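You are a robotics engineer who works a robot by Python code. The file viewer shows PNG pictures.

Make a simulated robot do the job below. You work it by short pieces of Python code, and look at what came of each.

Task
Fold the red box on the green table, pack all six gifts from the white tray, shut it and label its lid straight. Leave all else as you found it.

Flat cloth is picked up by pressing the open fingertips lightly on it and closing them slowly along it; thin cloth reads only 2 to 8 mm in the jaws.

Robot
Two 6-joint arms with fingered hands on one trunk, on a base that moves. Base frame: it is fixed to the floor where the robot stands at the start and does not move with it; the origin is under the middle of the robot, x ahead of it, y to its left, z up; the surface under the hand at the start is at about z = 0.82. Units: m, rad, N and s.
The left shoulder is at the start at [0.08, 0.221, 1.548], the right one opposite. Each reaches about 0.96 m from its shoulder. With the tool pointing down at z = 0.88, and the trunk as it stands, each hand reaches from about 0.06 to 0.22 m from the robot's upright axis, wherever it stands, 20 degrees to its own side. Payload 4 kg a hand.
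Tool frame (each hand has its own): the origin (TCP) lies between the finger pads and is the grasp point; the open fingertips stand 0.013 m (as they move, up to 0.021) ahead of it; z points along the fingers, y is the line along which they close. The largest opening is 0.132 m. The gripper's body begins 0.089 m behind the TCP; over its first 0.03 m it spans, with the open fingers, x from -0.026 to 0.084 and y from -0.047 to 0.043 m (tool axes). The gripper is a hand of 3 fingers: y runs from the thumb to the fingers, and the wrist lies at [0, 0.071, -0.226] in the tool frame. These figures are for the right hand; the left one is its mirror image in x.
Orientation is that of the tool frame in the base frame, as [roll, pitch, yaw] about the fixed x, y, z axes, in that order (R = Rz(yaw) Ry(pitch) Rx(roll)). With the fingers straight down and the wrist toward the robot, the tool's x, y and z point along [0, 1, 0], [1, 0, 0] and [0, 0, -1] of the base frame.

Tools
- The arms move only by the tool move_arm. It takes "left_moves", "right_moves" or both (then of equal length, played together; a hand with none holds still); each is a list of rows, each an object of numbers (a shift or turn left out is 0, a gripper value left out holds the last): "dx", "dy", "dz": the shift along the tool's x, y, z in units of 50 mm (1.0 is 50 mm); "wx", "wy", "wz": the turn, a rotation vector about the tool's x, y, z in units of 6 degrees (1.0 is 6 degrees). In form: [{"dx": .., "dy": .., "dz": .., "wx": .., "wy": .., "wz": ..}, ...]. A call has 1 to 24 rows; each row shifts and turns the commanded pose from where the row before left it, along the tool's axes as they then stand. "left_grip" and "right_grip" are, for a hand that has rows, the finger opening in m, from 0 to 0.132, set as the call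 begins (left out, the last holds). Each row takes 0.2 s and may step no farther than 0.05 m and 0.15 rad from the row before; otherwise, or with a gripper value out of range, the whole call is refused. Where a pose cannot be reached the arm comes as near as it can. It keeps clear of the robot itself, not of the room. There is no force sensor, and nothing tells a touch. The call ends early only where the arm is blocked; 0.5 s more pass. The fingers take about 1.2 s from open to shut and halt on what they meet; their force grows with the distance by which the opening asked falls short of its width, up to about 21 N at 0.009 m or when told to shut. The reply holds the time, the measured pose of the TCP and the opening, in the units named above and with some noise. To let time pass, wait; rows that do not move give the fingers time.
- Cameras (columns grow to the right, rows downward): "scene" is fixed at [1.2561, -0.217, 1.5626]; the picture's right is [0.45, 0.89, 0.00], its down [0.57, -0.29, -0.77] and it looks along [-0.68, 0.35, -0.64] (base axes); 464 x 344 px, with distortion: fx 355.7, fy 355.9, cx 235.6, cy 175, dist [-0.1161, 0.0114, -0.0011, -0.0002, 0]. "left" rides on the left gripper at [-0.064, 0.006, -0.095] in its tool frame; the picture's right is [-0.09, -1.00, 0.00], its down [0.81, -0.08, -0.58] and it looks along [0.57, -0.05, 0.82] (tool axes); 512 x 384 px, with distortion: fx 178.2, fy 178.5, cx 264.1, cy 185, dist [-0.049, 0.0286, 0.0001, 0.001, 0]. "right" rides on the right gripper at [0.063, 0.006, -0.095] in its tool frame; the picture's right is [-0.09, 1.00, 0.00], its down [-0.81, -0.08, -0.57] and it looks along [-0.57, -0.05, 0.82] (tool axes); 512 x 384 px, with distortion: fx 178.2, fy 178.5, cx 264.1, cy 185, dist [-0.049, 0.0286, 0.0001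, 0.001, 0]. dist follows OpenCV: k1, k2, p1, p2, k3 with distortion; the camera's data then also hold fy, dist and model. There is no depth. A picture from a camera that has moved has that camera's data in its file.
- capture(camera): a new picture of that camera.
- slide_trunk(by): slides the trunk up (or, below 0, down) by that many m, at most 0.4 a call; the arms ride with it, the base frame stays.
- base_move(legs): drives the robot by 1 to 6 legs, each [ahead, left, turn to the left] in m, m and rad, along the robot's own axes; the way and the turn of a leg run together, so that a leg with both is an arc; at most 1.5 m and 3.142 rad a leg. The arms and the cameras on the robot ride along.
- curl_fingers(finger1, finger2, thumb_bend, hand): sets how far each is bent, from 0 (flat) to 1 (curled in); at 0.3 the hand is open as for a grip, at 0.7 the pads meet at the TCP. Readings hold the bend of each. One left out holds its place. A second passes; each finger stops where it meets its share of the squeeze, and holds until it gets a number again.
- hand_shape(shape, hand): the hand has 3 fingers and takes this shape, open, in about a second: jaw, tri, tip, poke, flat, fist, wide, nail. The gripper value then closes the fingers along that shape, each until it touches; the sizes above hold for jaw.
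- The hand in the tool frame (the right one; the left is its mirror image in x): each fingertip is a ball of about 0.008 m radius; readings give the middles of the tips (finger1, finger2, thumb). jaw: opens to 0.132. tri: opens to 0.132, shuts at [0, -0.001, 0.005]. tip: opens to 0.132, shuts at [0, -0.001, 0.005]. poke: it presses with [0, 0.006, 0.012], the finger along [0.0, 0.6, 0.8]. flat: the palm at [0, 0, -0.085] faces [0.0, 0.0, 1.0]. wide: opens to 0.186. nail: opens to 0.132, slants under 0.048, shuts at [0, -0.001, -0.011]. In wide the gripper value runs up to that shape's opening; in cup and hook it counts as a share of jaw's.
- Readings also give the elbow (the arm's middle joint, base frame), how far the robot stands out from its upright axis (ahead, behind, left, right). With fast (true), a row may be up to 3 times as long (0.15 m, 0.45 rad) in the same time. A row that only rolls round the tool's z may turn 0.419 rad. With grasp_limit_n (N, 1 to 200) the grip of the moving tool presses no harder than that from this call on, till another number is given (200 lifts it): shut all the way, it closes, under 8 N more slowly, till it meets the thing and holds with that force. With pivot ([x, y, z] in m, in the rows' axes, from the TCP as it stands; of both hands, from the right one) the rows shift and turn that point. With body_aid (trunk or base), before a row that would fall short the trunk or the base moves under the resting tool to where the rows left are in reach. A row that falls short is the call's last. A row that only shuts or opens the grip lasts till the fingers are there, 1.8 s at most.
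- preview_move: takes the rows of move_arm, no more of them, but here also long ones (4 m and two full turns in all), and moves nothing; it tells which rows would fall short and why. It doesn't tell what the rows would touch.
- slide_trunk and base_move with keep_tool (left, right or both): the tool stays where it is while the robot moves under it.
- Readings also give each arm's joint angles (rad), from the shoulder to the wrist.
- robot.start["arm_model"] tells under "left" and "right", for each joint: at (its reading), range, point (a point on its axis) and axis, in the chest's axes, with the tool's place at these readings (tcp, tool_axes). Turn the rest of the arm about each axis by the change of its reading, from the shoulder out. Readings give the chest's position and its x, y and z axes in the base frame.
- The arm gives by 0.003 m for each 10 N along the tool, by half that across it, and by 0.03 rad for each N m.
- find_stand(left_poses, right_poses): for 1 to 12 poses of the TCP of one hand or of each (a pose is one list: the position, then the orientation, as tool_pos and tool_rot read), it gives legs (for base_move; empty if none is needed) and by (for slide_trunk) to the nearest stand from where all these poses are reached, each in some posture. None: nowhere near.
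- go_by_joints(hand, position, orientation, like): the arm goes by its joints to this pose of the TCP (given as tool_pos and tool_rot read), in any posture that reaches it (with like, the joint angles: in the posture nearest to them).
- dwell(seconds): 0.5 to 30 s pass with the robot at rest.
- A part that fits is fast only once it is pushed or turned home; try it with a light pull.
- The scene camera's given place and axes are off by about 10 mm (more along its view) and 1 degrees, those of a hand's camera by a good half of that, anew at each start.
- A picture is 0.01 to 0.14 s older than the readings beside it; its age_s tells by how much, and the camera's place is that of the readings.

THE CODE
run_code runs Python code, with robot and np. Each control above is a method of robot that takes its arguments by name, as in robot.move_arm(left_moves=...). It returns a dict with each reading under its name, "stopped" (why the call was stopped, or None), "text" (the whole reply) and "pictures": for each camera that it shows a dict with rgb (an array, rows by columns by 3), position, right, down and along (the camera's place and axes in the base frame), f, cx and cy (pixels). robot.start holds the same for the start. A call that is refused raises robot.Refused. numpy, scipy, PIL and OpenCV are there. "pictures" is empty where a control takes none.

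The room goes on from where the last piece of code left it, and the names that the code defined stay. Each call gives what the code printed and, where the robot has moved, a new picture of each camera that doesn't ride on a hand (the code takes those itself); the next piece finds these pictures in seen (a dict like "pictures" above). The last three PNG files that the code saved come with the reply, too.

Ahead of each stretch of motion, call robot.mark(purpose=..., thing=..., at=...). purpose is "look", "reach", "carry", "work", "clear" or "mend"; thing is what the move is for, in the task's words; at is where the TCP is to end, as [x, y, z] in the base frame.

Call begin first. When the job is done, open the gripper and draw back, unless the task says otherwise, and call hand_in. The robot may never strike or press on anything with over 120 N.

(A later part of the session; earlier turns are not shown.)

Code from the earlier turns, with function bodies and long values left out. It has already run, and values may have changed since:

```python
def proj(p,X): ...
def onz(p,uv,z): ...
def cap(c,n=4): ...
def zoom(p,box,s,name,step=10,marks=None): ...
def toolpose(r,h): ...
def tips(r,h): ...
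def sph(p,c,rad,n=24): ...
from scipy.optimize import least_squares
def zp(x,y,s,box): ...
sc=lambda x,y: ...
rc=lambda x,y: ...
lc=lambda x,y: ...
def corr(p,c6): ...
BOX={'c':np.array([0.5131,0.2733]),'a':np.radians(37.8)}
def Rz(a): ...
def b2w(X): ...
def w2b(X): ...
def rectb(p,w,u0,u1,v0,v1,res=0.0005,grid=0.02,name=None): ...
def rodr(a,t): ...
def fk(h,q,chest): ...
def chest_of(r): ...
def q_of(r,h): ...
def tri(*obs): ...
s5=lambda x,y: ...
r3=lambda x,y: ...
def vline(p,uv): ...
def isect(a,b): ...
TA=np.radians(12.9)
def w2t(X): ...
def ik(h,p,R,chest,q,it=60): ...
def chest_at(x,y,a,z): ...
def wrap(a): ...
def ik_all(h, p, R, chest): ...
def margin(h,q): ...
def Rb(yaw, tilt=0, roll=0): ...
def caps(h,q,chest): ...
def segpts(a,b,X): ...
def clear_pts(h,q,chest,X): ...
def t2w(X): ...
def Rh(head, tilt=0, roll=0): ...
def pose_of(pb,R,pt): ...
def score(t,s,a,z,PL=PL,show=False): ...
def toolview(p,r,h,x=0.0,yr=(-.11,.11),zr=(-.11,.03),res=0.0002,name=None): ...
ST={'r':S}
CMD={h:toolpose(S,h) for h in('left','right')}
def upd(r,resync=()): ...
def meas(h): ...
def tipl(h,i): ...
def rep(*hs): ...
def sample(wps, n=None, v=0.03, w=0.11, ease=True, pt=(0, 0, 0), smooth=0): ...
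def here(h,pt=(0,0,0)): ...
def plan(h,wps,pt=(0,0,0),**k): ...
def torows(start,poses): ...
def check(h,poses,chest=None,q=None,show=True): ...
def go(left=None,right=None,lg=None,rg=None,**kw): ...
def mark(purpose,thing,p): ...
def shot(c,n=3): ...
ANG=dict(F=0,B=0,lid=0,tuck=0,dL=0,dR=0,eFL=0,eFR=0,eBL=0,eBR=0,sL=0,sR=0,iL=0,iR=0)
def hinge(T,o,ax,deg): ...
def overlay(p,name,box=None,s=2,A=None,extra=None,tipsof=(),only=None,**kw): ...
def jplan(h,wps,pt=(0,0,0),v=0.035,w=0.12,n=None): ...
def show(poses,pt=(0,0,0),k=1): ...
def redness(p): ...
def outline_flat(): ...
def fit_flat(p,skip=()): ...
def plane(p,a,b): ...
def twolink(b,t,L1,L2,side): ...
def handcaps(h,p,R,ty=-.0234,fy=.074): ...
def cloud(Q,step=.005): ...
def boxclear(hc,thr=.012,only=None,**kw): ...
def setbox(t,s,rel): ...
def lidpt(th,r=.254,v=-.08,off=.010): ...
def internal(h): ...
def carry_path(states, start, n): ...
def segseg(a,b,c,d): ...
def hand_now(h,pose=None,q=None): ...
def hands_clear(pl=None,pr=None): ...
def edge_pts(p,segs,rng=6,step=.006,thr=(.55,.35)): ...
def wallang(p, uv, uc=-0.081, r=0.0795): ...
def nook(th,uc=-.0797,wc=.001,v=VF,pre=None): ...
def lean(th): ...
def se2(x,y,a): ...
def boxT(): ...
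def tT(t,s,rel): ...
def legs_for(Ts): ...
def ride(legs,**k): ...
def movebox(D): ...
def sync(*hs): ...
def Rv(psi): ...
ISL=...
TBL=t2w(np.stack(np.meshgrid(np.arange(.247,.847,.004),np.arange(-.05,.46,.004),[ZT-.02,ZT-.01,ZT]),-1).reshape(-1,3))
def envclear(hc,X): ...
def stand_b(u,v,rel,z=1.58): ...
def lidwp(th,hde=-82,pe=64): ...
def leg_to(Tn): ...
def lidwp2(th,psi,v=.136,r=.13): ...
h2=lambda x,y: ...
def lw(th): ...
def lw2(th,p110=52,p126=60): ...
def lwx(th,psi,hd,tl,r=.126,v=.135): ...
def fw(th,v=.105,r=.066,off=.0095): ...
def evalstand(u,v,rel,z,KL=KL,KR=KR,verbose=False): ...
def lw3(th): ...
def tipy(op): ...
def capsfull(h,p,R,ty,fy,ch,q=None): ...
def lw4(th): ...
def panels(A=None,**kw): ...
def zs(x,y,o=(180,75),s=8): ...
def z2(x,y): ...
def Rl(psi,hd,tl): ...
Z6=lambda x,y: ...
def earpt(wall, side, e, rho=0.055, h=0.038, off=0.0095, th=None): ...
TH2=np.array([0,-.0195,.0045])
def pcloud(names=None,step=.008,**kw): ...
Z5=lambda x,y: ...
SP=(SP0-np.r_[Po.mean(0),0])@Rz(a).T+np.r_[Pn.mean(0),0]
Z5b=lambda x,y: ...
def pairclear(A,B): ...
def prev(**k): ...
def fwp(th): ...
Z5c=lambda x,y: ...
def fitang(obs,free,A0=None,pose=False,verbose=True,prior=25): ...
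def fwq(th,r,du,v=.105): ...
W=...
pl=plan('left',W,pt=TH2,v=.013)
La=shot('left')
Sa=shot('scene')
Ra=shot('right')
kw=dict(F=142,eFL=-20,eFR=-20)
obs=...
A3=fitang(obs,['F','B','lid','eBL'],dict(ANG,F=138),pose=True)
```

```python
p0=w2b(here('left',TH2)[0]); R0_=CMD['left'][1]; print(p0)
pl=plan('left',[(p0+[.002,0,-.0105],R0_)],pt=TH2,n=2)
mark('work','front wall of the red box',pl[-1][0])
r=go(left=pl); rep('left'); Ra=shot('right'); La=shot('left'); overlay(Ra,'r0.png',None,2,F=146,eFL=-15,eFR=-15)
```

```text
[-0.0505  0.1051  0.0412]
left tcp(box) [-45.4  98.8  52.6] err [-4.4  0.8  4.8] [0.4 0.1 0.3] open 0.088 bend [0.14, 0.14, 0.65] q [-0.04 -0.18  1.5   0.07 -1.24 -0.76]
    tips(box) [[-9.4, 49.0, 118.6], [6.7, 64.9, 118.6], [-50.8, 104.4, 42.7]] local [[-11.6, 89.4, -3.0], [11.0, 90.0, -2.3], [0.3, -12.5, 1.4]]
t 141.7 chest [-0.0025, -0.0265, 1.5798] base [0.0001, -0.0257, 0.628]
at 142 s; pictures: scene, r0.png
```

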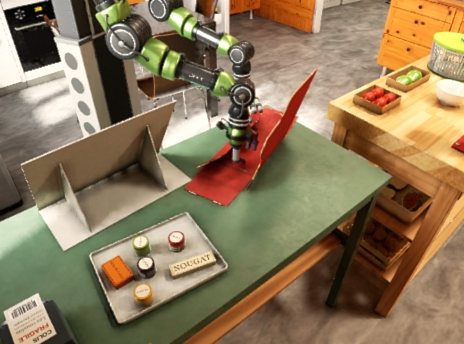

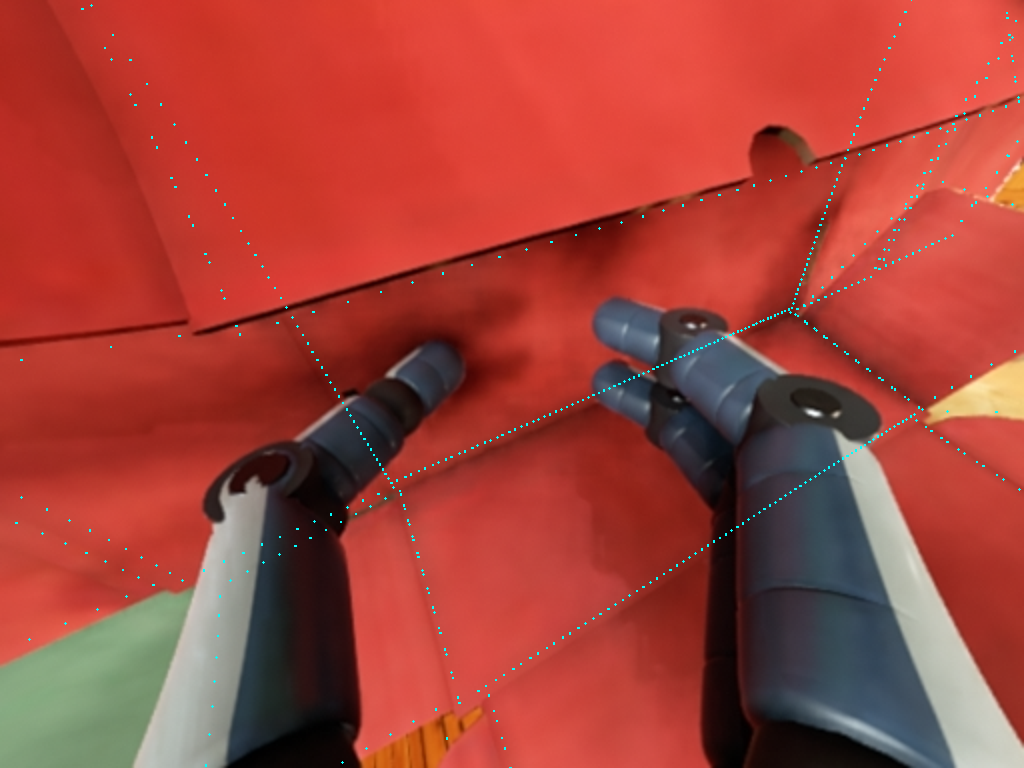

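```python
ANG.update(F=73,eFL=-6,eFR=-6,B=72.5,lid=1)
W=[(fwq(135,.051,0),Rh(-45,46)),(fwq(115,.051,0),Rh(-45,46)),(fwq(92,.051,0),Rh(-45,46)),(fwq(70,.051,0,.11),Rh(-45,46)),(fwq(56,.05,0,.135),Rh(-45,47)),(earpt('F','L',-18,h=.036),Rh(-47,48))]
pl=plan('left',W,pt=TH2,v=.018); show(pl,TH2); check('left',pl); prev(left=pl); hands_clear(pl=pl)
print([envclear(hand_now('left',x),TBL)[0] for x in pl[-4:]])
```

```text
[[-50, 105, 38], [-58, 105, 47], [-74, 105, 52], [-89, 105, 52], [-104, 109, 47], [-112, 121, 42], [-117, 136, 37], [-117, 151, 33], [-116, 164, 30], [-116, 171, 28]]
left 10 rows: ik err 0.0000 margin 0.73 max step 0.10 stand clear 0.280 (row 3) min|q6| 1.20 end q [ 0.3  -0.29  1.54  0.14 -1.2  -1.19]
every row is in reach
left 
hands clear (0.064, 0, 'f1b', 'f0a')
[0.033, 0.029, 0.026, 0.024]
at 142 s; pictures: scene
```

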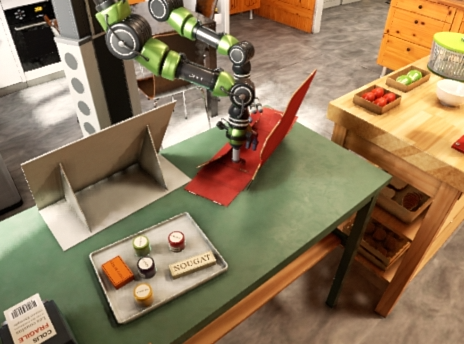

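```python
mark('reach','front left ear of the red box',pl[-1][0])
r=go(left=pl); rep()
La=shot('left'); Sa=shot('scene'); Ra=shot('right')
overlay(La,'l.png',None,2,tipsof=['left']); overlay(Sa,'s.png',(150,40,330,220),5); overlay(Ra,'r.png',None,2)
```

```text
left tcp(box) [-108.6  161.9   45.4] err [ 1.2 -2.4  0.1] [-0.3  0.2  0.3] open 0.0955 bend [0.14, 0.14, 0.64] q [ 0.29 -0.31  1.57  0.14 -1.21 -1.18]
    tips(box) [[-77.3, 112.4, 114.0], [-60.2, 127.2, 113.8], [-115.8, 169.0, 28.4]] local [[-11.6, 89.4, -3.0], [11.0, 90.0, -2.3], [-0.3, -19.4, 3.9]]
right tcp(box) [ 25.  -66.6  30.2] err [ 4.4 -2.   9.1] [-0.7 -0.3  0.1] open 0.0394 bend [0.58, 0.58, 0.58] q [-0.35  0.29  0.94 -0.24 -1.35 -1.07]
    tips(box) [[14.4, -39.0, 37.0], [38.8, -39.4, 37.9], [23.2, -91.3, 13.5]] local [[12.2, 27.3, 5.3], [-12.2, 28.6, 5.1], [0.3, -29.5, 4.5]]
t 144.9 chest [-0.0004, -0.0248, 1.5803] base [0.0002, -0.0257, 0.628]
at 145 s; pictures: scene, l.png, s.png, r.png
```

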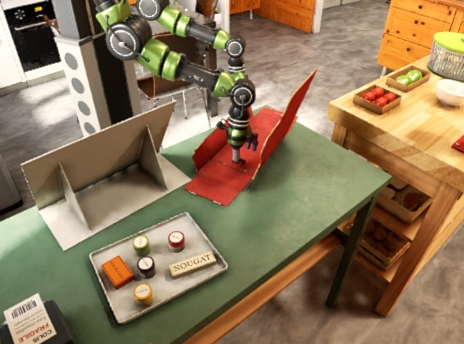

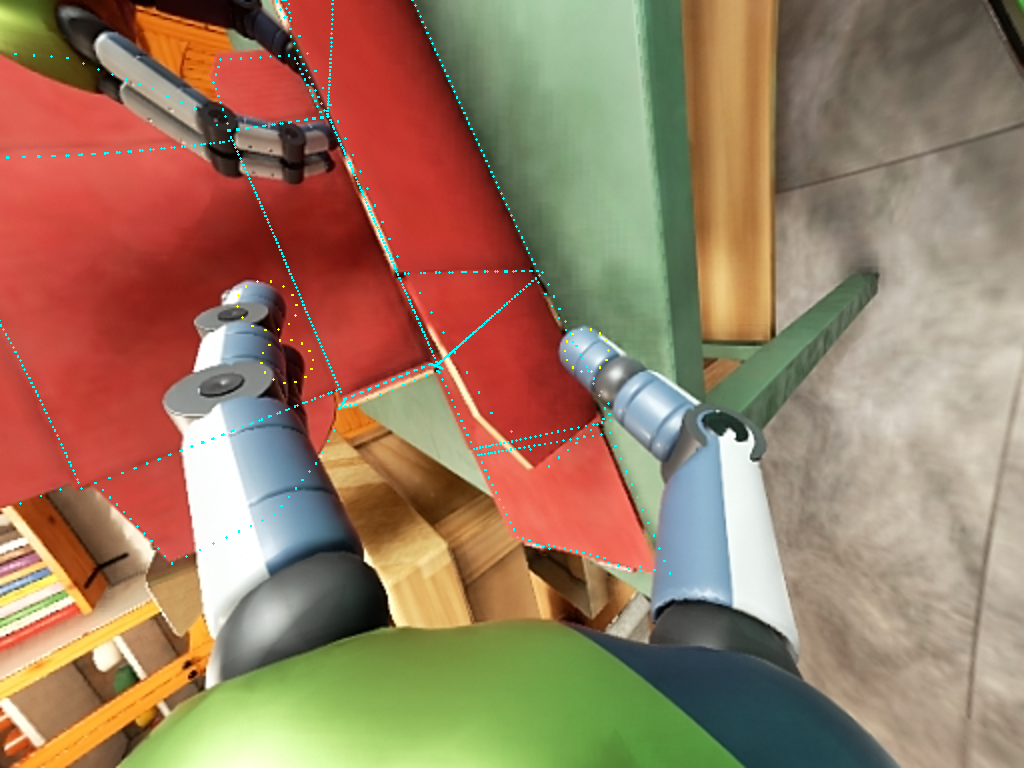

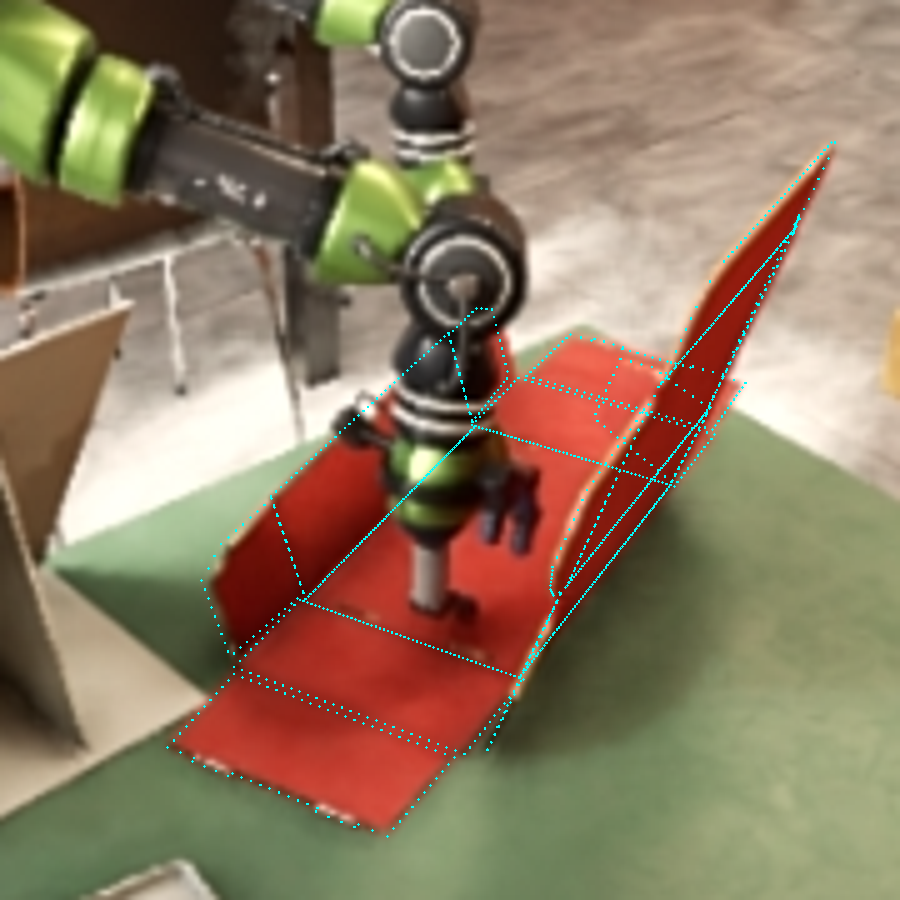

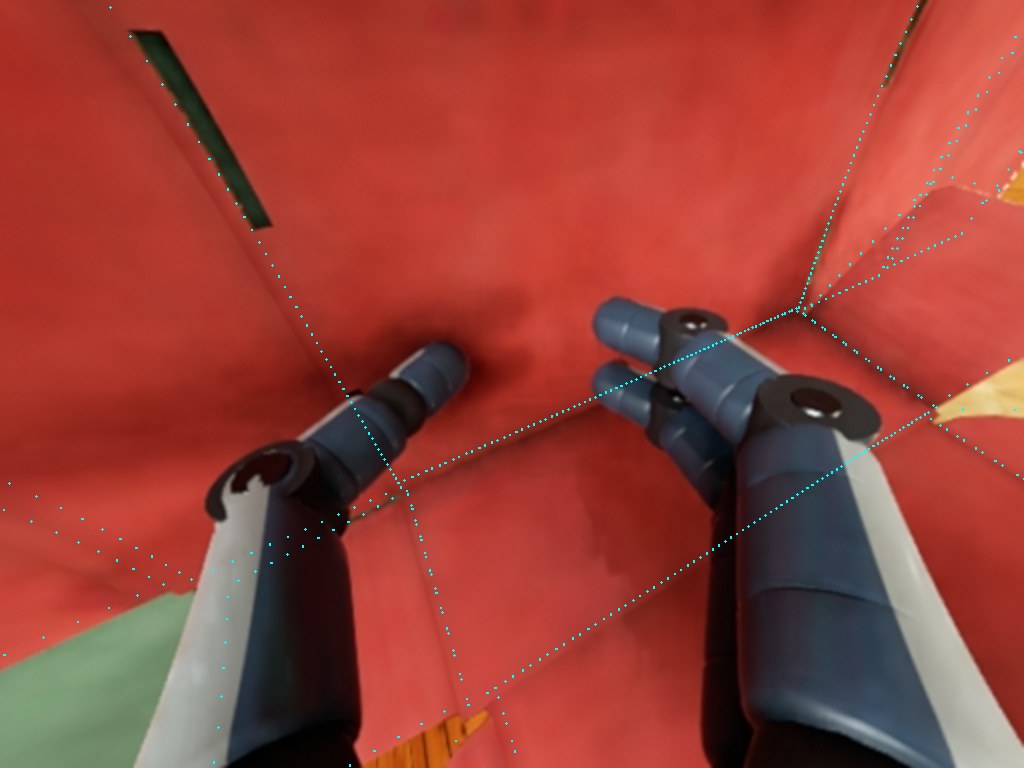

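```python
ANG.update(F=75,eFL=-3,eFR=-2)
E=[(0,-48),(25,-52),(50,-58),(75,-64),(100,-71),(125,-78),(150,-84),(171,-88)]
pl=plan('left',[(earpt('F','L',e,h=.03),Rh(hd,48)) for e,hd in E],pt=TH2,v=.02); show(pl,TH2); check('left',pl); prev(left=pl); hands_clear(pl=pl)
for p,R in pl:
    x=w2b(p+R@TH2); e=np.degrees(np.arctan2(x[0]+.089,x[1]-.122))%360; e=(e if e<300 else e-360)+10
    print(round(e),[c for c in boxclear(handcaps('left',p,R,-.0195,.09),eFL=max(e,-3))])
```

```text
[[-108, 174, 28], [-92, 177, 29], [-74, 176, 34], [-58, 167, 38], [-45, 153, 42], [-38, 136, 44], [-36, 117, 44], [-40, 98, 43], [-52, 83, 40], [-64, 73, 37], [-71, 69, 35]]
left 11 rows: ik err 0.0000 margin 0.70 max step 0.05 stand clear 0.312 (row 10) min|q6| 1.20 end q [-0.01 -0.04  1.33  0.15 -1.29 -1.59]
every row is in reach
left 
hands clear (0.052, 8, 'f0b', 'f0a')
-10 [('th2', 'eFL', 8)]
6 [('th2', 'eFL', 1)]
26 [('th2', 'eFL', 0)]
45 [('th2', 'eFL', 0)]
65 [('th2', 'eFL', 0)]
85 [('th2', 'eFL', 0)]
106 [('th2', 'eFL', 1)]
126 [('th2', 'eFL', 1)]
146 [('th2', 'eFL', 1)]
163 [('th1', 'eFL', 12), ('th2', 'eFL', 1)]
172 [('th1', 'F', 6), ('th2', 'F', 9), ('th1', 'eFL', 6), ('th2', 'eFL', 1)]
at 145 s; pictures: scene
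```

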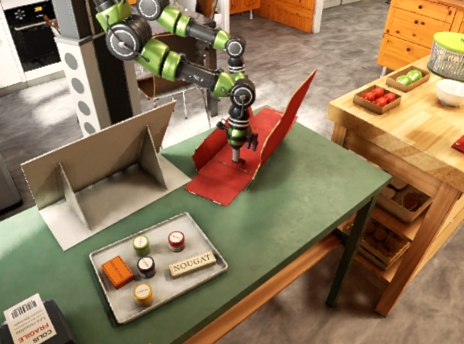

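```python
mark('work','front left ear of the red box',pl[-1][0])
r=go(left=pl[:10]); rep('left')
La=shot('left'); Sa=shot('scene')
overlay(La,'l.png',None,2,tipsof=['left'],eFL=160); overlay(Sa,'s.png',(150,40,330,220),5,eFL=160)
```

```text
left tcp(box) [-62.5  65.5  52.4] err [ 0.9  1.8 -1.7] [ 0.1 -0.1  0. ] open 0.0957 bend [0.14, 0.14, 0.64] q [-0.   -0.04  1.34  0.14 -1.3  -1.57]
    tips(box) [[-70.5, 7.2, 120.8], [-47.9, 7.7, 120.8], [-63.2, 75.0, 33.4]] local [[-11.6, 89.4, -3.0], [11.0, 90.0, -2.3], [-0.1, -20.5, 5.6]]
t 147.4 chest [-0.0001, -0.0246, 1.5803] base [0.0002, -0.0257, 0.628]
at 147 s; pictures: scene, l.png, s.png
```

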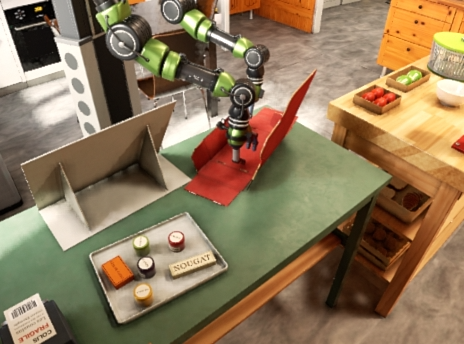

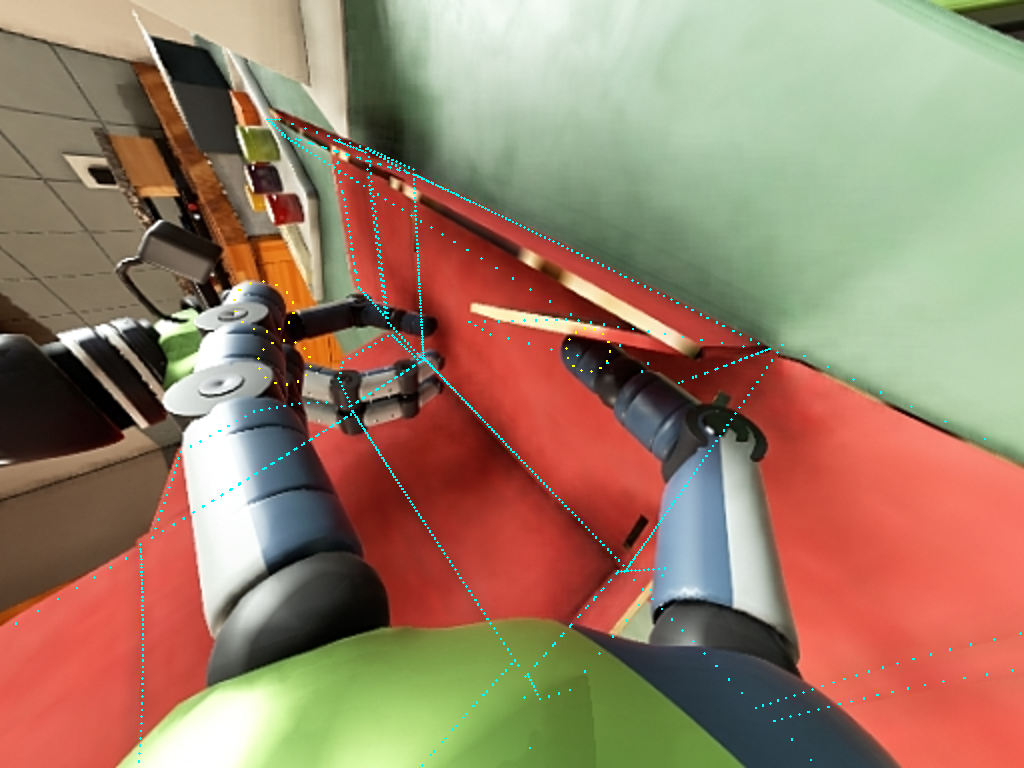

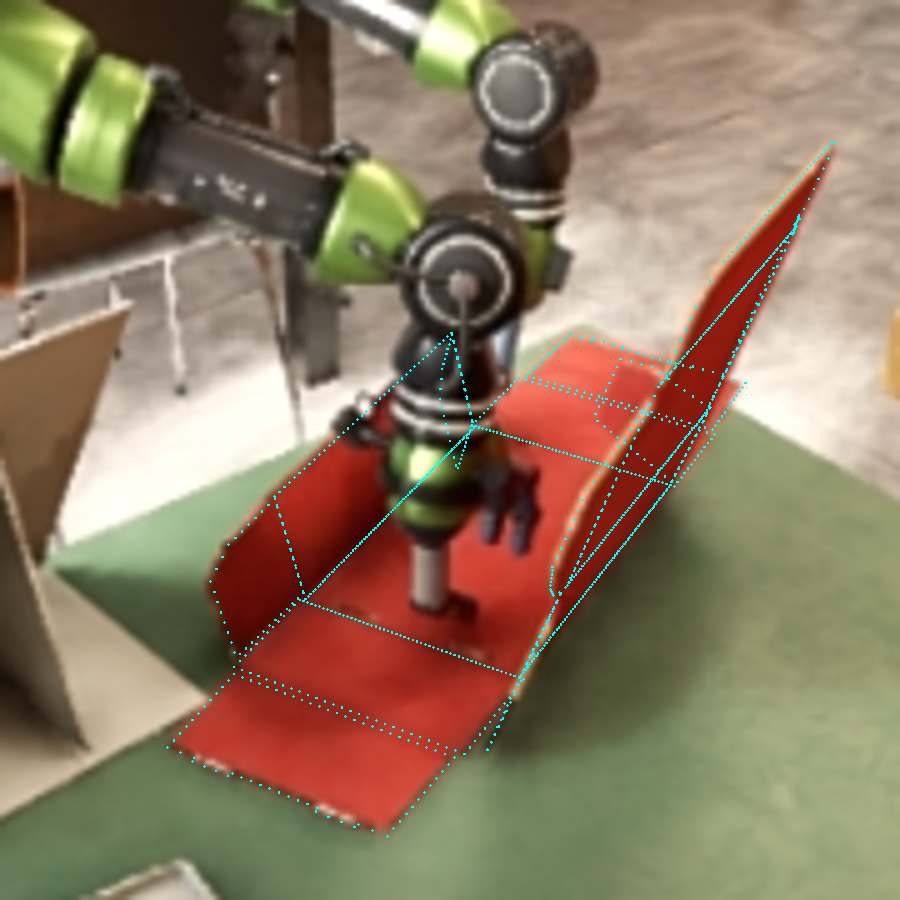

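```python
ANG.update(F=71,eFL=84)
W=[((-.0755,.069,.034),Rh(-88,48))]+[(earpt('F','L',e,h=.03,th=73),Rh(-88,48)) for e in(150,125,100,75)]+[((-.04,.20,.048),Rh(-90,49)),((.01,.28,.045),Rh(-95,50)),((.05,.315,.015),Rh(-98,50)),((.052,.313,-.012),Rh(-98,50))]
pl=plan('left',W[:1],pt=TH2,n=1)+sample([(b2w(p),R) for p,R in W],pt=TH2,v=.03,smooth=0)
show(pl,TH2); check('left',pl); prev(left=pl); hands_clear(pl=pl)
print([envclear(hand_now('left',x),ISL) for x in pl[-4:]],[envclear(hand_now('left',x),TBL)[0] for x in pl[-4:]])
XA=pcloud(('eBL','B','lid','dL','sL','iL'),.006); print([envclear(hand_now('left',x),XA)[0] for x in pl])
def chain(sg,ph,l,off=.009):
    a=np.radians([sg,sg+ph/2,sg+ph]); d=np.c_[np.cos(a),np.sin(a)]
    return np.array([.1245,.0009])+.08*d[0]+.006*d[1]+l*d[2]+off*np.array([d[2,1],-d[2,0]])
P1=[(-2,0,.0675,50),(15,3,.066,50),(30,8,.064,50),(45,15,.062,50),(60,25,.06,50),(74,40,.058,49),(85,58,.055,48),(92,78,.052,46),(95,98,.05,44)]
ch=chest_of(ST['r'])
for sg,ph,l,tl in P1:
    x=chain(sg,ph,l); p,R=pose_of((.048,*x),Rh(-96,tl),TH2); hc,q=capsfull('left',p,R,-.0195,.09,ch)
    print(sg,ph,np.round(x*1000),np.round(q,2),[c for c in boxclear(hc,sL=sg,iL=ph,eFL=88,eBL=88)],pairclear(hc,hand_now('right')),envclear(hc,TBL)[0],envclear(hc,ISL)[0])
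```

```text
[[-76, 69, 34], [-64, 75, 37], [-47, 90, 43], [-38, 117, 46], [-41, 145, 45], [-41, 173, 46], [-39, 201, 48], [-24, 226, 47], [-9, 250, 46], [6, 274, 45], [24, 293, 34], [43, 309, 20], [51, 314, 1], [52, 313, -12]]
left 14 rows: ik err 0.0592 margin 0.20 max step 0.50 stand clear 0.311 (row 0) min|q6| 1.01 end q [ 0.45  0.57  0.43  0.13 -1.09 -2.24]
left hand would fall short: row 12, 13, 14 (row 12: the arm is stretched; short by 0.028 m and 0.017 rad; the last pose is in reach with the trunk moved by -0.2 m; with body_aid the robot looks for a place from which the rows are in reach)
left 
hands clear (0.059, 2, 'f0b', 'f0a')
[(0.128, 'pack'), (0.112, 'pack'), (0.102, 'pack'), (0.1, 'pack')] [0.03, 0.038, 0.041, 0.041]
[0.029, 0.032, 0.037, 0.036, 0.034, 0.036, 0.037, 0.036, 0.036, 0.035, 0.024, 0.017, 0.015, 0.018]
Traceback (most recent call last):
  File "code127", line 15, in <module>
    print(sg,ph,np.round(x*1000),np.round(q,2),[c for c in boxclear(hc,sL=sg,iL=ph,eFL=88,eBL=88)],pairclear(hc,hand_now('right')),envclear(hc,TBL)[0],envclear(hc,ISL)[0])
                                 ~~~~~~~~^^^^^
TypeError: unsupported operand type(s) for *: 'NoneType' and 'float'
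at 147 s; pictures: scene
```

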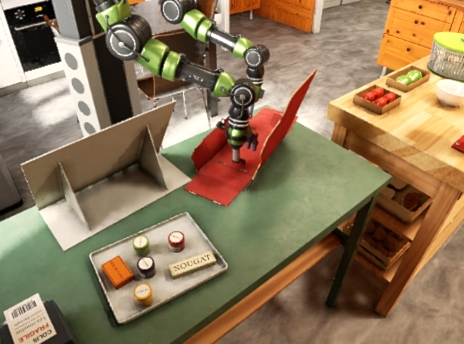

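```python
base=ST['r']['robot x, y, heading']; print(w2b([base[0],base[1],0]),np.degrees(base[2]-BOX['a']))
def sidekeys(psi,hd):
    K={}
    K['pre']=pose_of((.048,.31,-.012),Rl(psi,hd,50),TH2); K['hook']=pose_of((.048,.278,-.01),Rl(psi,hd,50),TH2)
    for sg,ph,l,tl in P1[4::2]: K['c%d'%sg]=pose_of((.04,*chain(sg,ph,l)),Rl(psi,hd,tl),TH2)
    K['app']=pose_of((0,.19,.05),Rh(-90,90),TH2); K['up']=pose_of((0,.1335,.045),Rh(-90,65),TH2); K['roll']=pose_of((0,.1335,.04),Rh(-90,12),TH2); K['down']=pose_of((0,.1335,.03),Rh(-90,8),TH2)
    return K
hr=hand_now('right')
for z in(1.58,1.54,1.51):
  for psi,hd in((0,-90),(15,-80),(25,-80)):
    ch2=chest_at(*base,z); out=[]
    for n,(p,R) in sidekeys(psi,hd).items():
        hc,q=capsfull('left',p,R,-.0195,.09 if n not in('roll','down') else .05,ch2)
        out.append('%s %s'%(n,'X' if q is None else '%.2f/%d'%(margin('left',q),pairclear(hc,hr)[0]*1000)))
    q=ik_all('right',*CMD['right'],ch2)[1]
    print(z,psi,hd,out,'right',round(margin('right',q),2),round(clear_pts('right',q,ch2,SP),3))
```

```text
[-0.489  -0.0464 -0.8193] 1.7043062421832913
1.58 0 -90 ['pre X', 'hook X', 'c60 0.44/135', 'c85 0.48/51', 'c95 0.61/45', 'app X', 'up 0.75/114', 'roll 0.54/54', 'down 0.55/39'] right 0.69 0.051
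1.58 15 -80 ['pre X', 'hook 0.26/221', 'c60 0.69/134', 'c85 0.75/51', 'c95 0.87/44', 'app X', 'up 0.75/114', 'roll 0.54/54', 'down 0.55/39'] right 0.69 0.051
1.58 25 -80 ['pre X', 'hook 0.42/221', 'c60 0.87/135', 'c85 0.96/53', 'c95 1.08/40', 'app X', 'up 0.75/114', 'roll 0.54/54', 'down 0.55/39'] right 0.69 0.051
1.54 0 -90 ['pre X', 'hook X', 'c60 0.32/135', 'c85 0.36/51', 'c95 0.48/45', 'app X', 'up 0.59/114', 'roll 0.43/54', 'down 0.43/38'] right 0.55 0.037
1.54 15 -80 ['pre 0.64/253', 'hook 0.77/221', 'c60 0.58/134', 'c85 0.63/51', 'c95 0.74/44', 'app X', 'up 0.59/114', 'roll 0.43/54', 'down 0.43/38'] right 0.55 0.037
1.54 25 -80 ['pre 0.62/253', 'hook 0.72/221', 'c60 0.76/135', 'c85 0.85/53', 'c95 0.96/40', 'app X', 'up 0.59/114', 'roll 0.43/54', 'down 0.43/38'] right 0.55 0.037
1.51 0 -90 ['pre 0.38/254', 'hook 0.59/222', 'c60 0.24/135', 'c85 0.27/51', 'c95 0.39/45', 'app X', 'up 0.50/114', 'roll 0.35/54', 'down 0.35/38'] right 0.45 0.03
1.51 15 -80 ['pre 0.86/253', 'hook 0.91/221', 'c60 0.49/134', 'c85 0.55/51', 'c95 0.66/44', 'app X', 'up 0.50/114', 'roll 0.35/54', 'down 0.35/38'] right 0.45 0.03
1.51 25 -80 ['pre 0.71/253', 'hook 0.79/221', 'c60 0.68/135', 'c85 0.76/53', 'c95 0.87/40', 'app X', 'up 0.50/114', 'roll 0.35/54', 'down 0.35/38'] right 0.45 0.03
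at 147 s; pictures: none, as the robot has not moved
```

```python
zoom(Sa,(90,0,290,150),5,'s.png')
G=[t2w([t,s,0]) for t in(-.6,-.4,-.2,0,.2) for s in(.2,.4,.6,.8)]
circ=[np.array([0,-.0257,0])+.29*np.array([np.cos(a),np.sin(a),0]) for a in np.linspace(0,6.28,24)]
zoom(Sa,(60,0,290,200),4,'s2.png',marks=proj(Sa,np.array(G+circ)))
print(np.round(proj(Sa,np.array(G))).reshape(5,4,2).tolist())
```

```text
[[[144.0, 176.0], [169.0, 164.0], [193.0, 153.0], [215.0, 143.0]], [[159.0, 191.0], [185.0, 178.0], [209.0, 166.0], [231.0, 155.0]], [[176.0, 209.0], [203.0, 195.0], [227.0, 181.0], [250.0, 169.0]], [[195.0, 228.0], [222.0, 212.0], [247.0, 198.0], [270.0, 184.0]], [[216.0, 250.0], [244.0, 232.0], [269.0, 216.0], [292.0, 201.0]]]
at 147 s; pictures: s.png, s2.png
```

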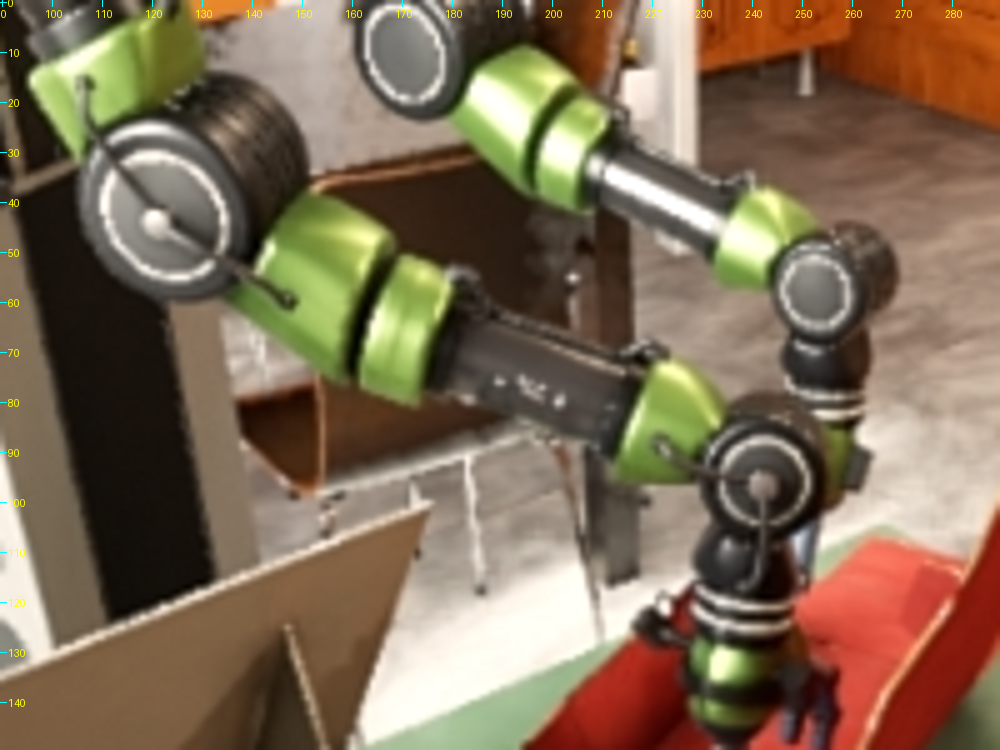

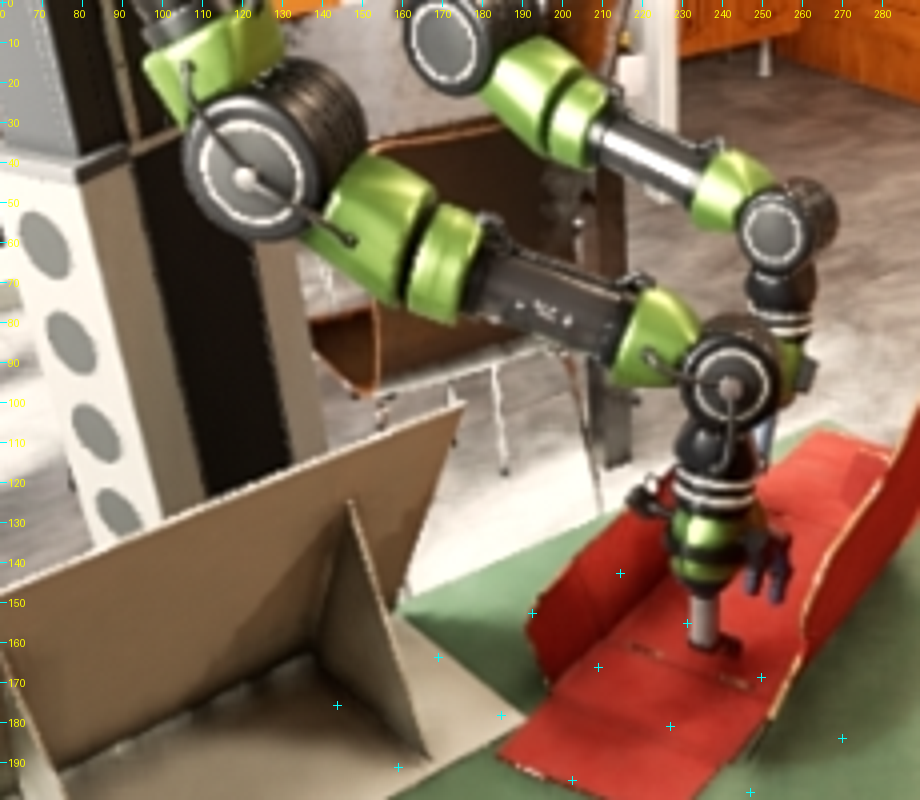

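```python
def elbow_d(h,q,ch):
    el=(fk(h,q,ch)[2][2]-ch[0])@ch[1]; return np.hypot(max(el[0]+.08,0),max(abs(el[1])-.09,0)) if el[0]>-.08 else abs(el[1])-.09
SPs=SP[::3]
def score(keys,ch,verbose=False):
    w=9
    for n,(h,p,R) in keys.items():
        sol=ik_all(h,p,R,ch)
        if not sol:
            if verbose: print(n,'unreachable'); w=-1; continue
            return -1
        q=sol[1]; m=min(margin(h,q),q[2]-.2); d=elbow_d(h,q,ch); sc=clear_pts(h,q,ch,SPs) if h=='right' else 1
        if verbose: print(n,h,np.round(q,2),'m %.2f elbow %.3f stand %.3f'%(m,d,sc))
        w=min(w,m,(d-.09)*10,abs(q[4]),(sc-.01)*10)
        if w<0 and not verbose: return w
    return w
def stand_t(t,s,hd,z): X=t2w([t,s,0]); return chest_at(X[0],X[1],TA+np.radians(hd),z)
KS1={n:('left',)+k for n,k in sidekeys(0,-88).items()}; KS1['hold']=('right',)+CMD['right']
res=[]
for t in np.arange(-.12,.11,.04):
  for s in np.arange(0,.33,.06):
    for hd in(-10,5,20):
      for z in(1.52,1.58):
        res.append((round(float(score(KS1,stand_t(t,s,hd,z))),2),round(float(t),2),round(float(s),2),hd,z))
res.sort(reverse=True); print(res[:40])
```

```text
[(0.38, -0.04, 0.24, 20, 1.58), (0.37, 0.08, 0.06, 5, 1.58), (0.36, -0.08, 0.3, 5, 1.58), (0.35, 0.04, 0.06, -10, 1.58), (0.35, 0.0, 0.12, -10, 1.58), (0.35, -0.08, 0.24, 5, 1.58), (0.35, -0.12, 0.24, 20, 1.52), (0.34, 0.04, 0.12, 20, 1.58), (0.34, 0.0, 0.12, 5, 1.58), (0.34, -0.12, 0.18, 20, 1.52), (0.33, 0.0, 0.3, 20, 1.58), (0.33, 0.0, 0.18, 20, 1.58), (0.32, 0.08, 0.12, 20, 1.58), (0.32, 0.04, 0.12, 5, 1.58), (0.32, 0.04, 0.06, 5, 1.58), (0.32, 0.0, 0.24, 20, 1.58), (0.32, -0.08, 0.18, 5, 1.58), (0.31, 0.08, 0.12, 5, 1.58), (0.31, -0.04, 0.18, 5, 1.58), (0.29, 0.04, 0.18, 20, 1.58), (0.29, -0.04, 0.3, 5, 1.58), (0.29, -0.04, 0.24, 5, 1.58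), (0.29, -0.08, 0.12, 20, 1.52), (0.28, 0.0, 0.18, 5, 1.58), (0.28, -0.04, 0.12, 5, 1.58), (0.28, -0.04, 0.06, 20, 1.52), (0.27, 0.08, 0.06, 20, 1.58), (0.27, 0.04, 0.3, 20, 1.58), (0.27, 0.0, 0.18, -10, 1.58), (0.27, -0.04, 0.3, 20, 1.58), (0.27, -0.08, 0.3, 20, 1.52), (0.27, -0.12, 0.12, 5, 1.52), (0.26, 0.08, 0.18, 20, 1.58), (0.26, 0.04, 0.24, 20, 1.58), (0.26, -0.08, 0.18, 20, 1.52), (0.26, -0.08, 0.06, 5, 1.52), (0.25, 0.04, 0.18, 5, 1.58), (0.25, 0.0, 0.06, 20, 1.52), (0.25, -0.08, 0.24, 20, 1.52), (0.24, 0.0, 0.3, 5, 1.58)]
at 147 s; pictures: none, as the robot has not moved
```

```python
def mir(x): return np.array([x[0],-x[1],x[2]])
def rightkeys():
    K={}
    A=dict(ANG)
    K['eB0']=pose_of(earpt('B','R',-20,th=85),Rl(44,94,51),TH2); K['eB1']=pose_of(earpt('B','R',165,th=85),Rl(44,94,51),TH2)
    K['eF0']=pose_of(earpt('F','R',-15,th=85),Rh(55,48),TH2); K['eF1']=pose_of(earpt('F','R',165,th=85),Rh(88,48),TH2)
    K['pre']=pose_of((0,-.31,.012),Rh(88,45),TH2); K['c']=pose_of(mir((0,*chain(95,98,.05))),Rh(88,44),TH2)
    K['app']=pose_of((0,-.19,.05),Rh(90,90),TH2); K['up']=pose_of((0,-.1335,.045),Rh(90,65),TH2); K['down']=pose_of((0,-.1335,.03),Rh(90,8),TH2)
    K={n:('right',)+k for n,k in K.items()}; K['hold']=('left',)+pose_of((0,.1335,.04),Rh(-90,12),TH2); return K
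BZ=dict(BOX); res=[]
stands=[(t,s,hd,z) for t in(-.12,-.08,-.04,0,.04) for s in(.12,.18,.24,.3) for hd in(-10,5,20) for z in(1.52,1.58)]
s1={x:score(KS1,stand_t(*x)) for x in stands}; stands=[x for x in stands if s1[x]>.2]
for bt in(.40,.45,.5):
  for bs in(.26,.31):
    for rel in(-10,-20,-30,-40):
        setbox(bt,bs,rel); K=rightkeys()
        for x in stands: res.append((round(float(min(s1[x],score(K,stand_t(*x)))),2),bt,bs,rel,x))
BOX.update(BZ); res.sort(reverse=True)
for x in res[:25]: print(x)
```

```text
(0.27, 0.5, 0.31, -40, (0, 0.18, -10, 1.58))
(0.25, 0.4, 0.31, -30, (0, 0.12, -10, 1.58))
(0.24, 0.5, 0.31, -40, (0, 0.12, 5, 1.58))
(0.24, 0.5, 0.31, -40, (-0.04, 0.24, -10, 1.58))
(0.24, 0.45, 0.31, -40, (-0.04, 0.24, -10, 1.58))
(0.24, 0.45, 0.31, -40, (-0.08, 0.18, 5, 1.58))
(0.24, 0.45, 0.26, -40, (0, 0.12, -10, 1.58))
(0.23, 0.45, 0.31, -40, (0, 0.18, -10, 1.58))
(0.22, 0.5, 0.31, -40, (0.04, 0.12, -10, 1.58))
(0.22, 0.5, 0.31, -40, (-0.04, 0.3, -10, 1.58))
(0.22, 0.45, 0.31, -40, (-0.04, 0.3, -10, 1.58))
(0.22, 0.45, 0.31, -40, (-0.04, 0.12, 5, 1.58))
(0.22, 0.45, 0.26, -40, (-0.04, 0.3, -10, 1.58))
(0.22, 0.45, 0.26, -40, (-0.04, 0.24, -10, 1.58))
(0.22, 0.4, 0.31, -30, (-0.04, 0.3, -10, 1.58))
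(0.21, 0.5, 0.31, -40, (0, 0.24, -10, 1.58))
(0.21, 0.4, 0.31, -30, (-0.04, 0.24, -10, 1.58))
(0.21, 0.4, 0.31, -30, (-0.08, 0.3, 5, 1.58))
(0.2, 0.5, 0.31, -40, (0, 0.18, 5, 1.58))
(0.2, 0.45, 0.31, -40, (0, 0.12, -10, 1.58))
(0.2, 0.45, 0.26, -40, (-0.08, 0.18, 5, 1.58))
(0.2, 0.4, 0.31, -30, (-0.04, 0.12, 5, 1.58))
(0.2, 0.4, 0.31, -30, (-0.08, 0.18, 5, 1.58))
(0.19, 0.5, 0.31, -40, (-0.08, 0.12, 5, 1.52))
(0.19, 0.45, 0.26, -40, (0, 0.18, -10, 1.58))
at 147 s; pictures: none, as the robot has not moved
```

```python
best=[]
for x in [(t,s,hd,z) for t in(-.1,-.07,-.04) for s in(.15,.19,.23) for hd in(-8,-2,5) for z in(1.55,1.58)]:
    a=score(KS1,stand_t(*x))
    if a<.15: continue
    for bp in((.42,.30,-40),(.42,.30,-34)):
        setbox(*bp); best.append((round(float(min(a,score(rightkeys(),stand_t(*x)))),2),round(float(a),2),bp,x)); BOX.update(BZ)
best.sort(reverse=True); print(best[:6])
x=best[0][3]; score(KS1,stand_t(*x),True); setbox(*best[0][2]); score(rightkeys(),stand_t(*x),True); BOX.update(BZ)
W=[((-.0755,.069,.034),Rh(-88,48))]+[(earpt('F','L',e,h=.03,th=73),Rh(-88,48)) for e in(150,125,100,75)]+[((-.04,.19,.048),Rh(-88,49)),((-.02,.23,.048),Rh(-88,50))]
pl=plan('left',W[:1],pt=TH2,n=2)+sample([(b2w(p),R) for p,R in W],pt=TH2,v=.03,smooth=0)
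check('left',pl); prev(left=pl)
```

```text
[(0.23, 0.28, (0.42, 0.3, -34), (-0.04, 0.19, -8, 1.58)), (0.23, 0.27, (0.42, 0.3, -34), (-0.07, 0.19, -2, 1.58)), (0.22, 0.32, (0.42, 0.3, -34), (-0.04, 0.15, -2, 1.58)), (0.22, 0.3, (0.42, 0.3, -34), (-0.07, 0.23, -2, 1.58)), (0.22, 0.23, (0.42, 0.3, -34), (-0.07, 0.15, 5, 1.58)), (0.21, 0.36, (0.42, 0.3, -34), (-0.1, 0.23, 5, 1.58))]
pre left [ 0.85 -0.01  1.14  0.18 -1.19 -1.94] m 0.82 elbow 0.237 stand 1.000
hook left [ 0.75 -0.04  1.18  0.18 -1.18 -1.85] m 0.83 elbow 0.226 stand 1.000
c60 left [ 0.44 -0.21  1.79  0.17 -1.56 -1.46] m 0.44 elbow 0.163 stand 1.000
c85 left [ 0.14 -0.15  1.72  0.13 -1.52 -1.16] m 0.49 elbow 0.187 stand 1.000
c95 left [ 0.02 -0.08  1.55  0.06 -1.43 -1.05] m 0.58 elbow 0.208 stand 1.000
app left [ 0.87  0.01  0.87  0.82 -1.37 -2.31] m 0.64 elbow 0.245 stand 1.000
up left [ 0.45 -0.2   1.39  0.47 -1.2  -1.68] m 0.80 elbow 0.166 stand 1.000
roll left [-0.2  -0.05  1.43 -0.37 -1.71 -0.85] m 0.30 elbow 0.216 stand 1.000
down left [-0.23 -0.01  1.35 -0.41 -1.73 -0.81] m 0.28 elbow 0.226 stand 1.000
hold right [-0.44  0.53  0.53 -0.28 -1.07 -1.44] m 0.33 elbow 0.359 stand 0.108
eB0 right [-0.61 -0.2   1.3  -0.88 -0.71 -0.07] m 0.95 elbow 0.199 stand 0.072
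eB1 right [-0.9  -0.01  1.12 -0.89 -0.91  0.13] m 0.92 elbow 0.207 stand 0.177
eF0 right [-1.19 -0.28  1.57 -0.1  -1.18  0.72] m 0.67 elbow 0.236 stand 0.250
eF1 right [-0.86 -0.05  1.37  0.03 -1.18 -0.23] m 0.83 elbow 0.206 stand 0.190
pre right [-0.15 -0.43  1.61  0.08 -1.13 -0.96] m 0.72 elbow 0.156 stand 0.071
c right [-0.72  0.03  1.42  0.03 -1.39 -0.37] m 0.62 elbow 0.218 stand 0.163
app right [-0.09 -0.26  1.14  1.22 -0.77 -1.92] m 0.89 elbow 0.168 stand 0.058
up right [-0.49 -0.22  1.41  0.34 -0.86 -0.81] m 0.93 elbow 0.193 stand 0.081
down right [-0.78  0.3   0.94 -0.18 -1.78 -0.32] m 0.23 elbow 0.264 stand 0.205
hold left [ 0.09  0.1   1.26 -0.46 -1.14 -1.96] m 0.87 elbow 0.269 stand 1.000
left 10 rows: ik err 0.0000 margin 0.65 max step 0.08 stand clear 0.311 (row 1) min|q6| 1.29 end q [ 0.39  0.21  1.06  0.17 -1.34 -1.99]
every row is in reach
left
at 147 s; pictures: scene
```

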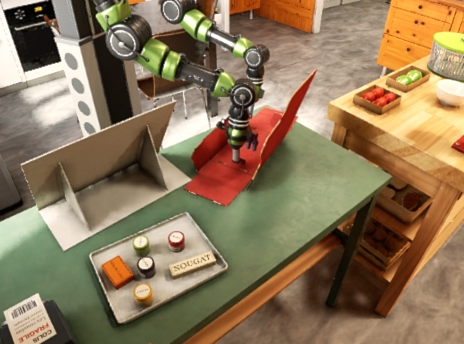

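```python
mark('work','front left ear of the red box',pl[1][0])
p,R=CMD['right']; pr=[(p,R)]*7+sample([(p,R),(p+[0,0,.02],R)],n=3,ease=False)
r=go(left=pl,right=pr); rep()
La=shot('left'); Sa=shot('scene'); Ra=shot('right')
overlay(La,'l.png',None,2,tipsof=['left']); overlay(Sa,'s.png',(150,40,330,220),5); overlay(Ra,'r.png',None,2)
```

```text
left tcp(box) [-18.9 222.5  64.5] err [ 0.8  1.6 -1.3] [0.1 0.1 0.1] open 0.0957 bend [0.14, 0.14, 0.64] q [ 0.39  0.19  1.09  0.16 -1.35 -1.99]
    tips(box) [[-28.3, 166.8, 134.8], [-5.7, 166.7, 134.8], [-19.3, 231.8, 47.2]] local [[-11.6, 89.4, -3.0], [11.0, 90.0, -2.3], [0.0, -19.2, 4.0]]
right tcp(box) [ 21.9 -64.7  40.7] err [ 1.4 -0.1 -0.4] [ 0.   0.3 -0.1] open 0.0417 bend [0.58, 0.58, 0.56] q [-0.34  0.26  1.02 -0.22 -1.4  -1.08]
    tips(box) [[11.5, -37.1, 48.0], [35.9, -37.6, 48.6], [19.8, -91.5, 23.6]] local [[12.2, 27.3, 5.3], [-12.2, 28.6, 5.1], [0.3, -31.7, 3.6]]
t 150.0 chest [0.0033, -0.0226, 1.5793] base [0.0001, -0.0258, 0.628]
at 150 s; pictures: scene, l.png, s.png, r.png
```

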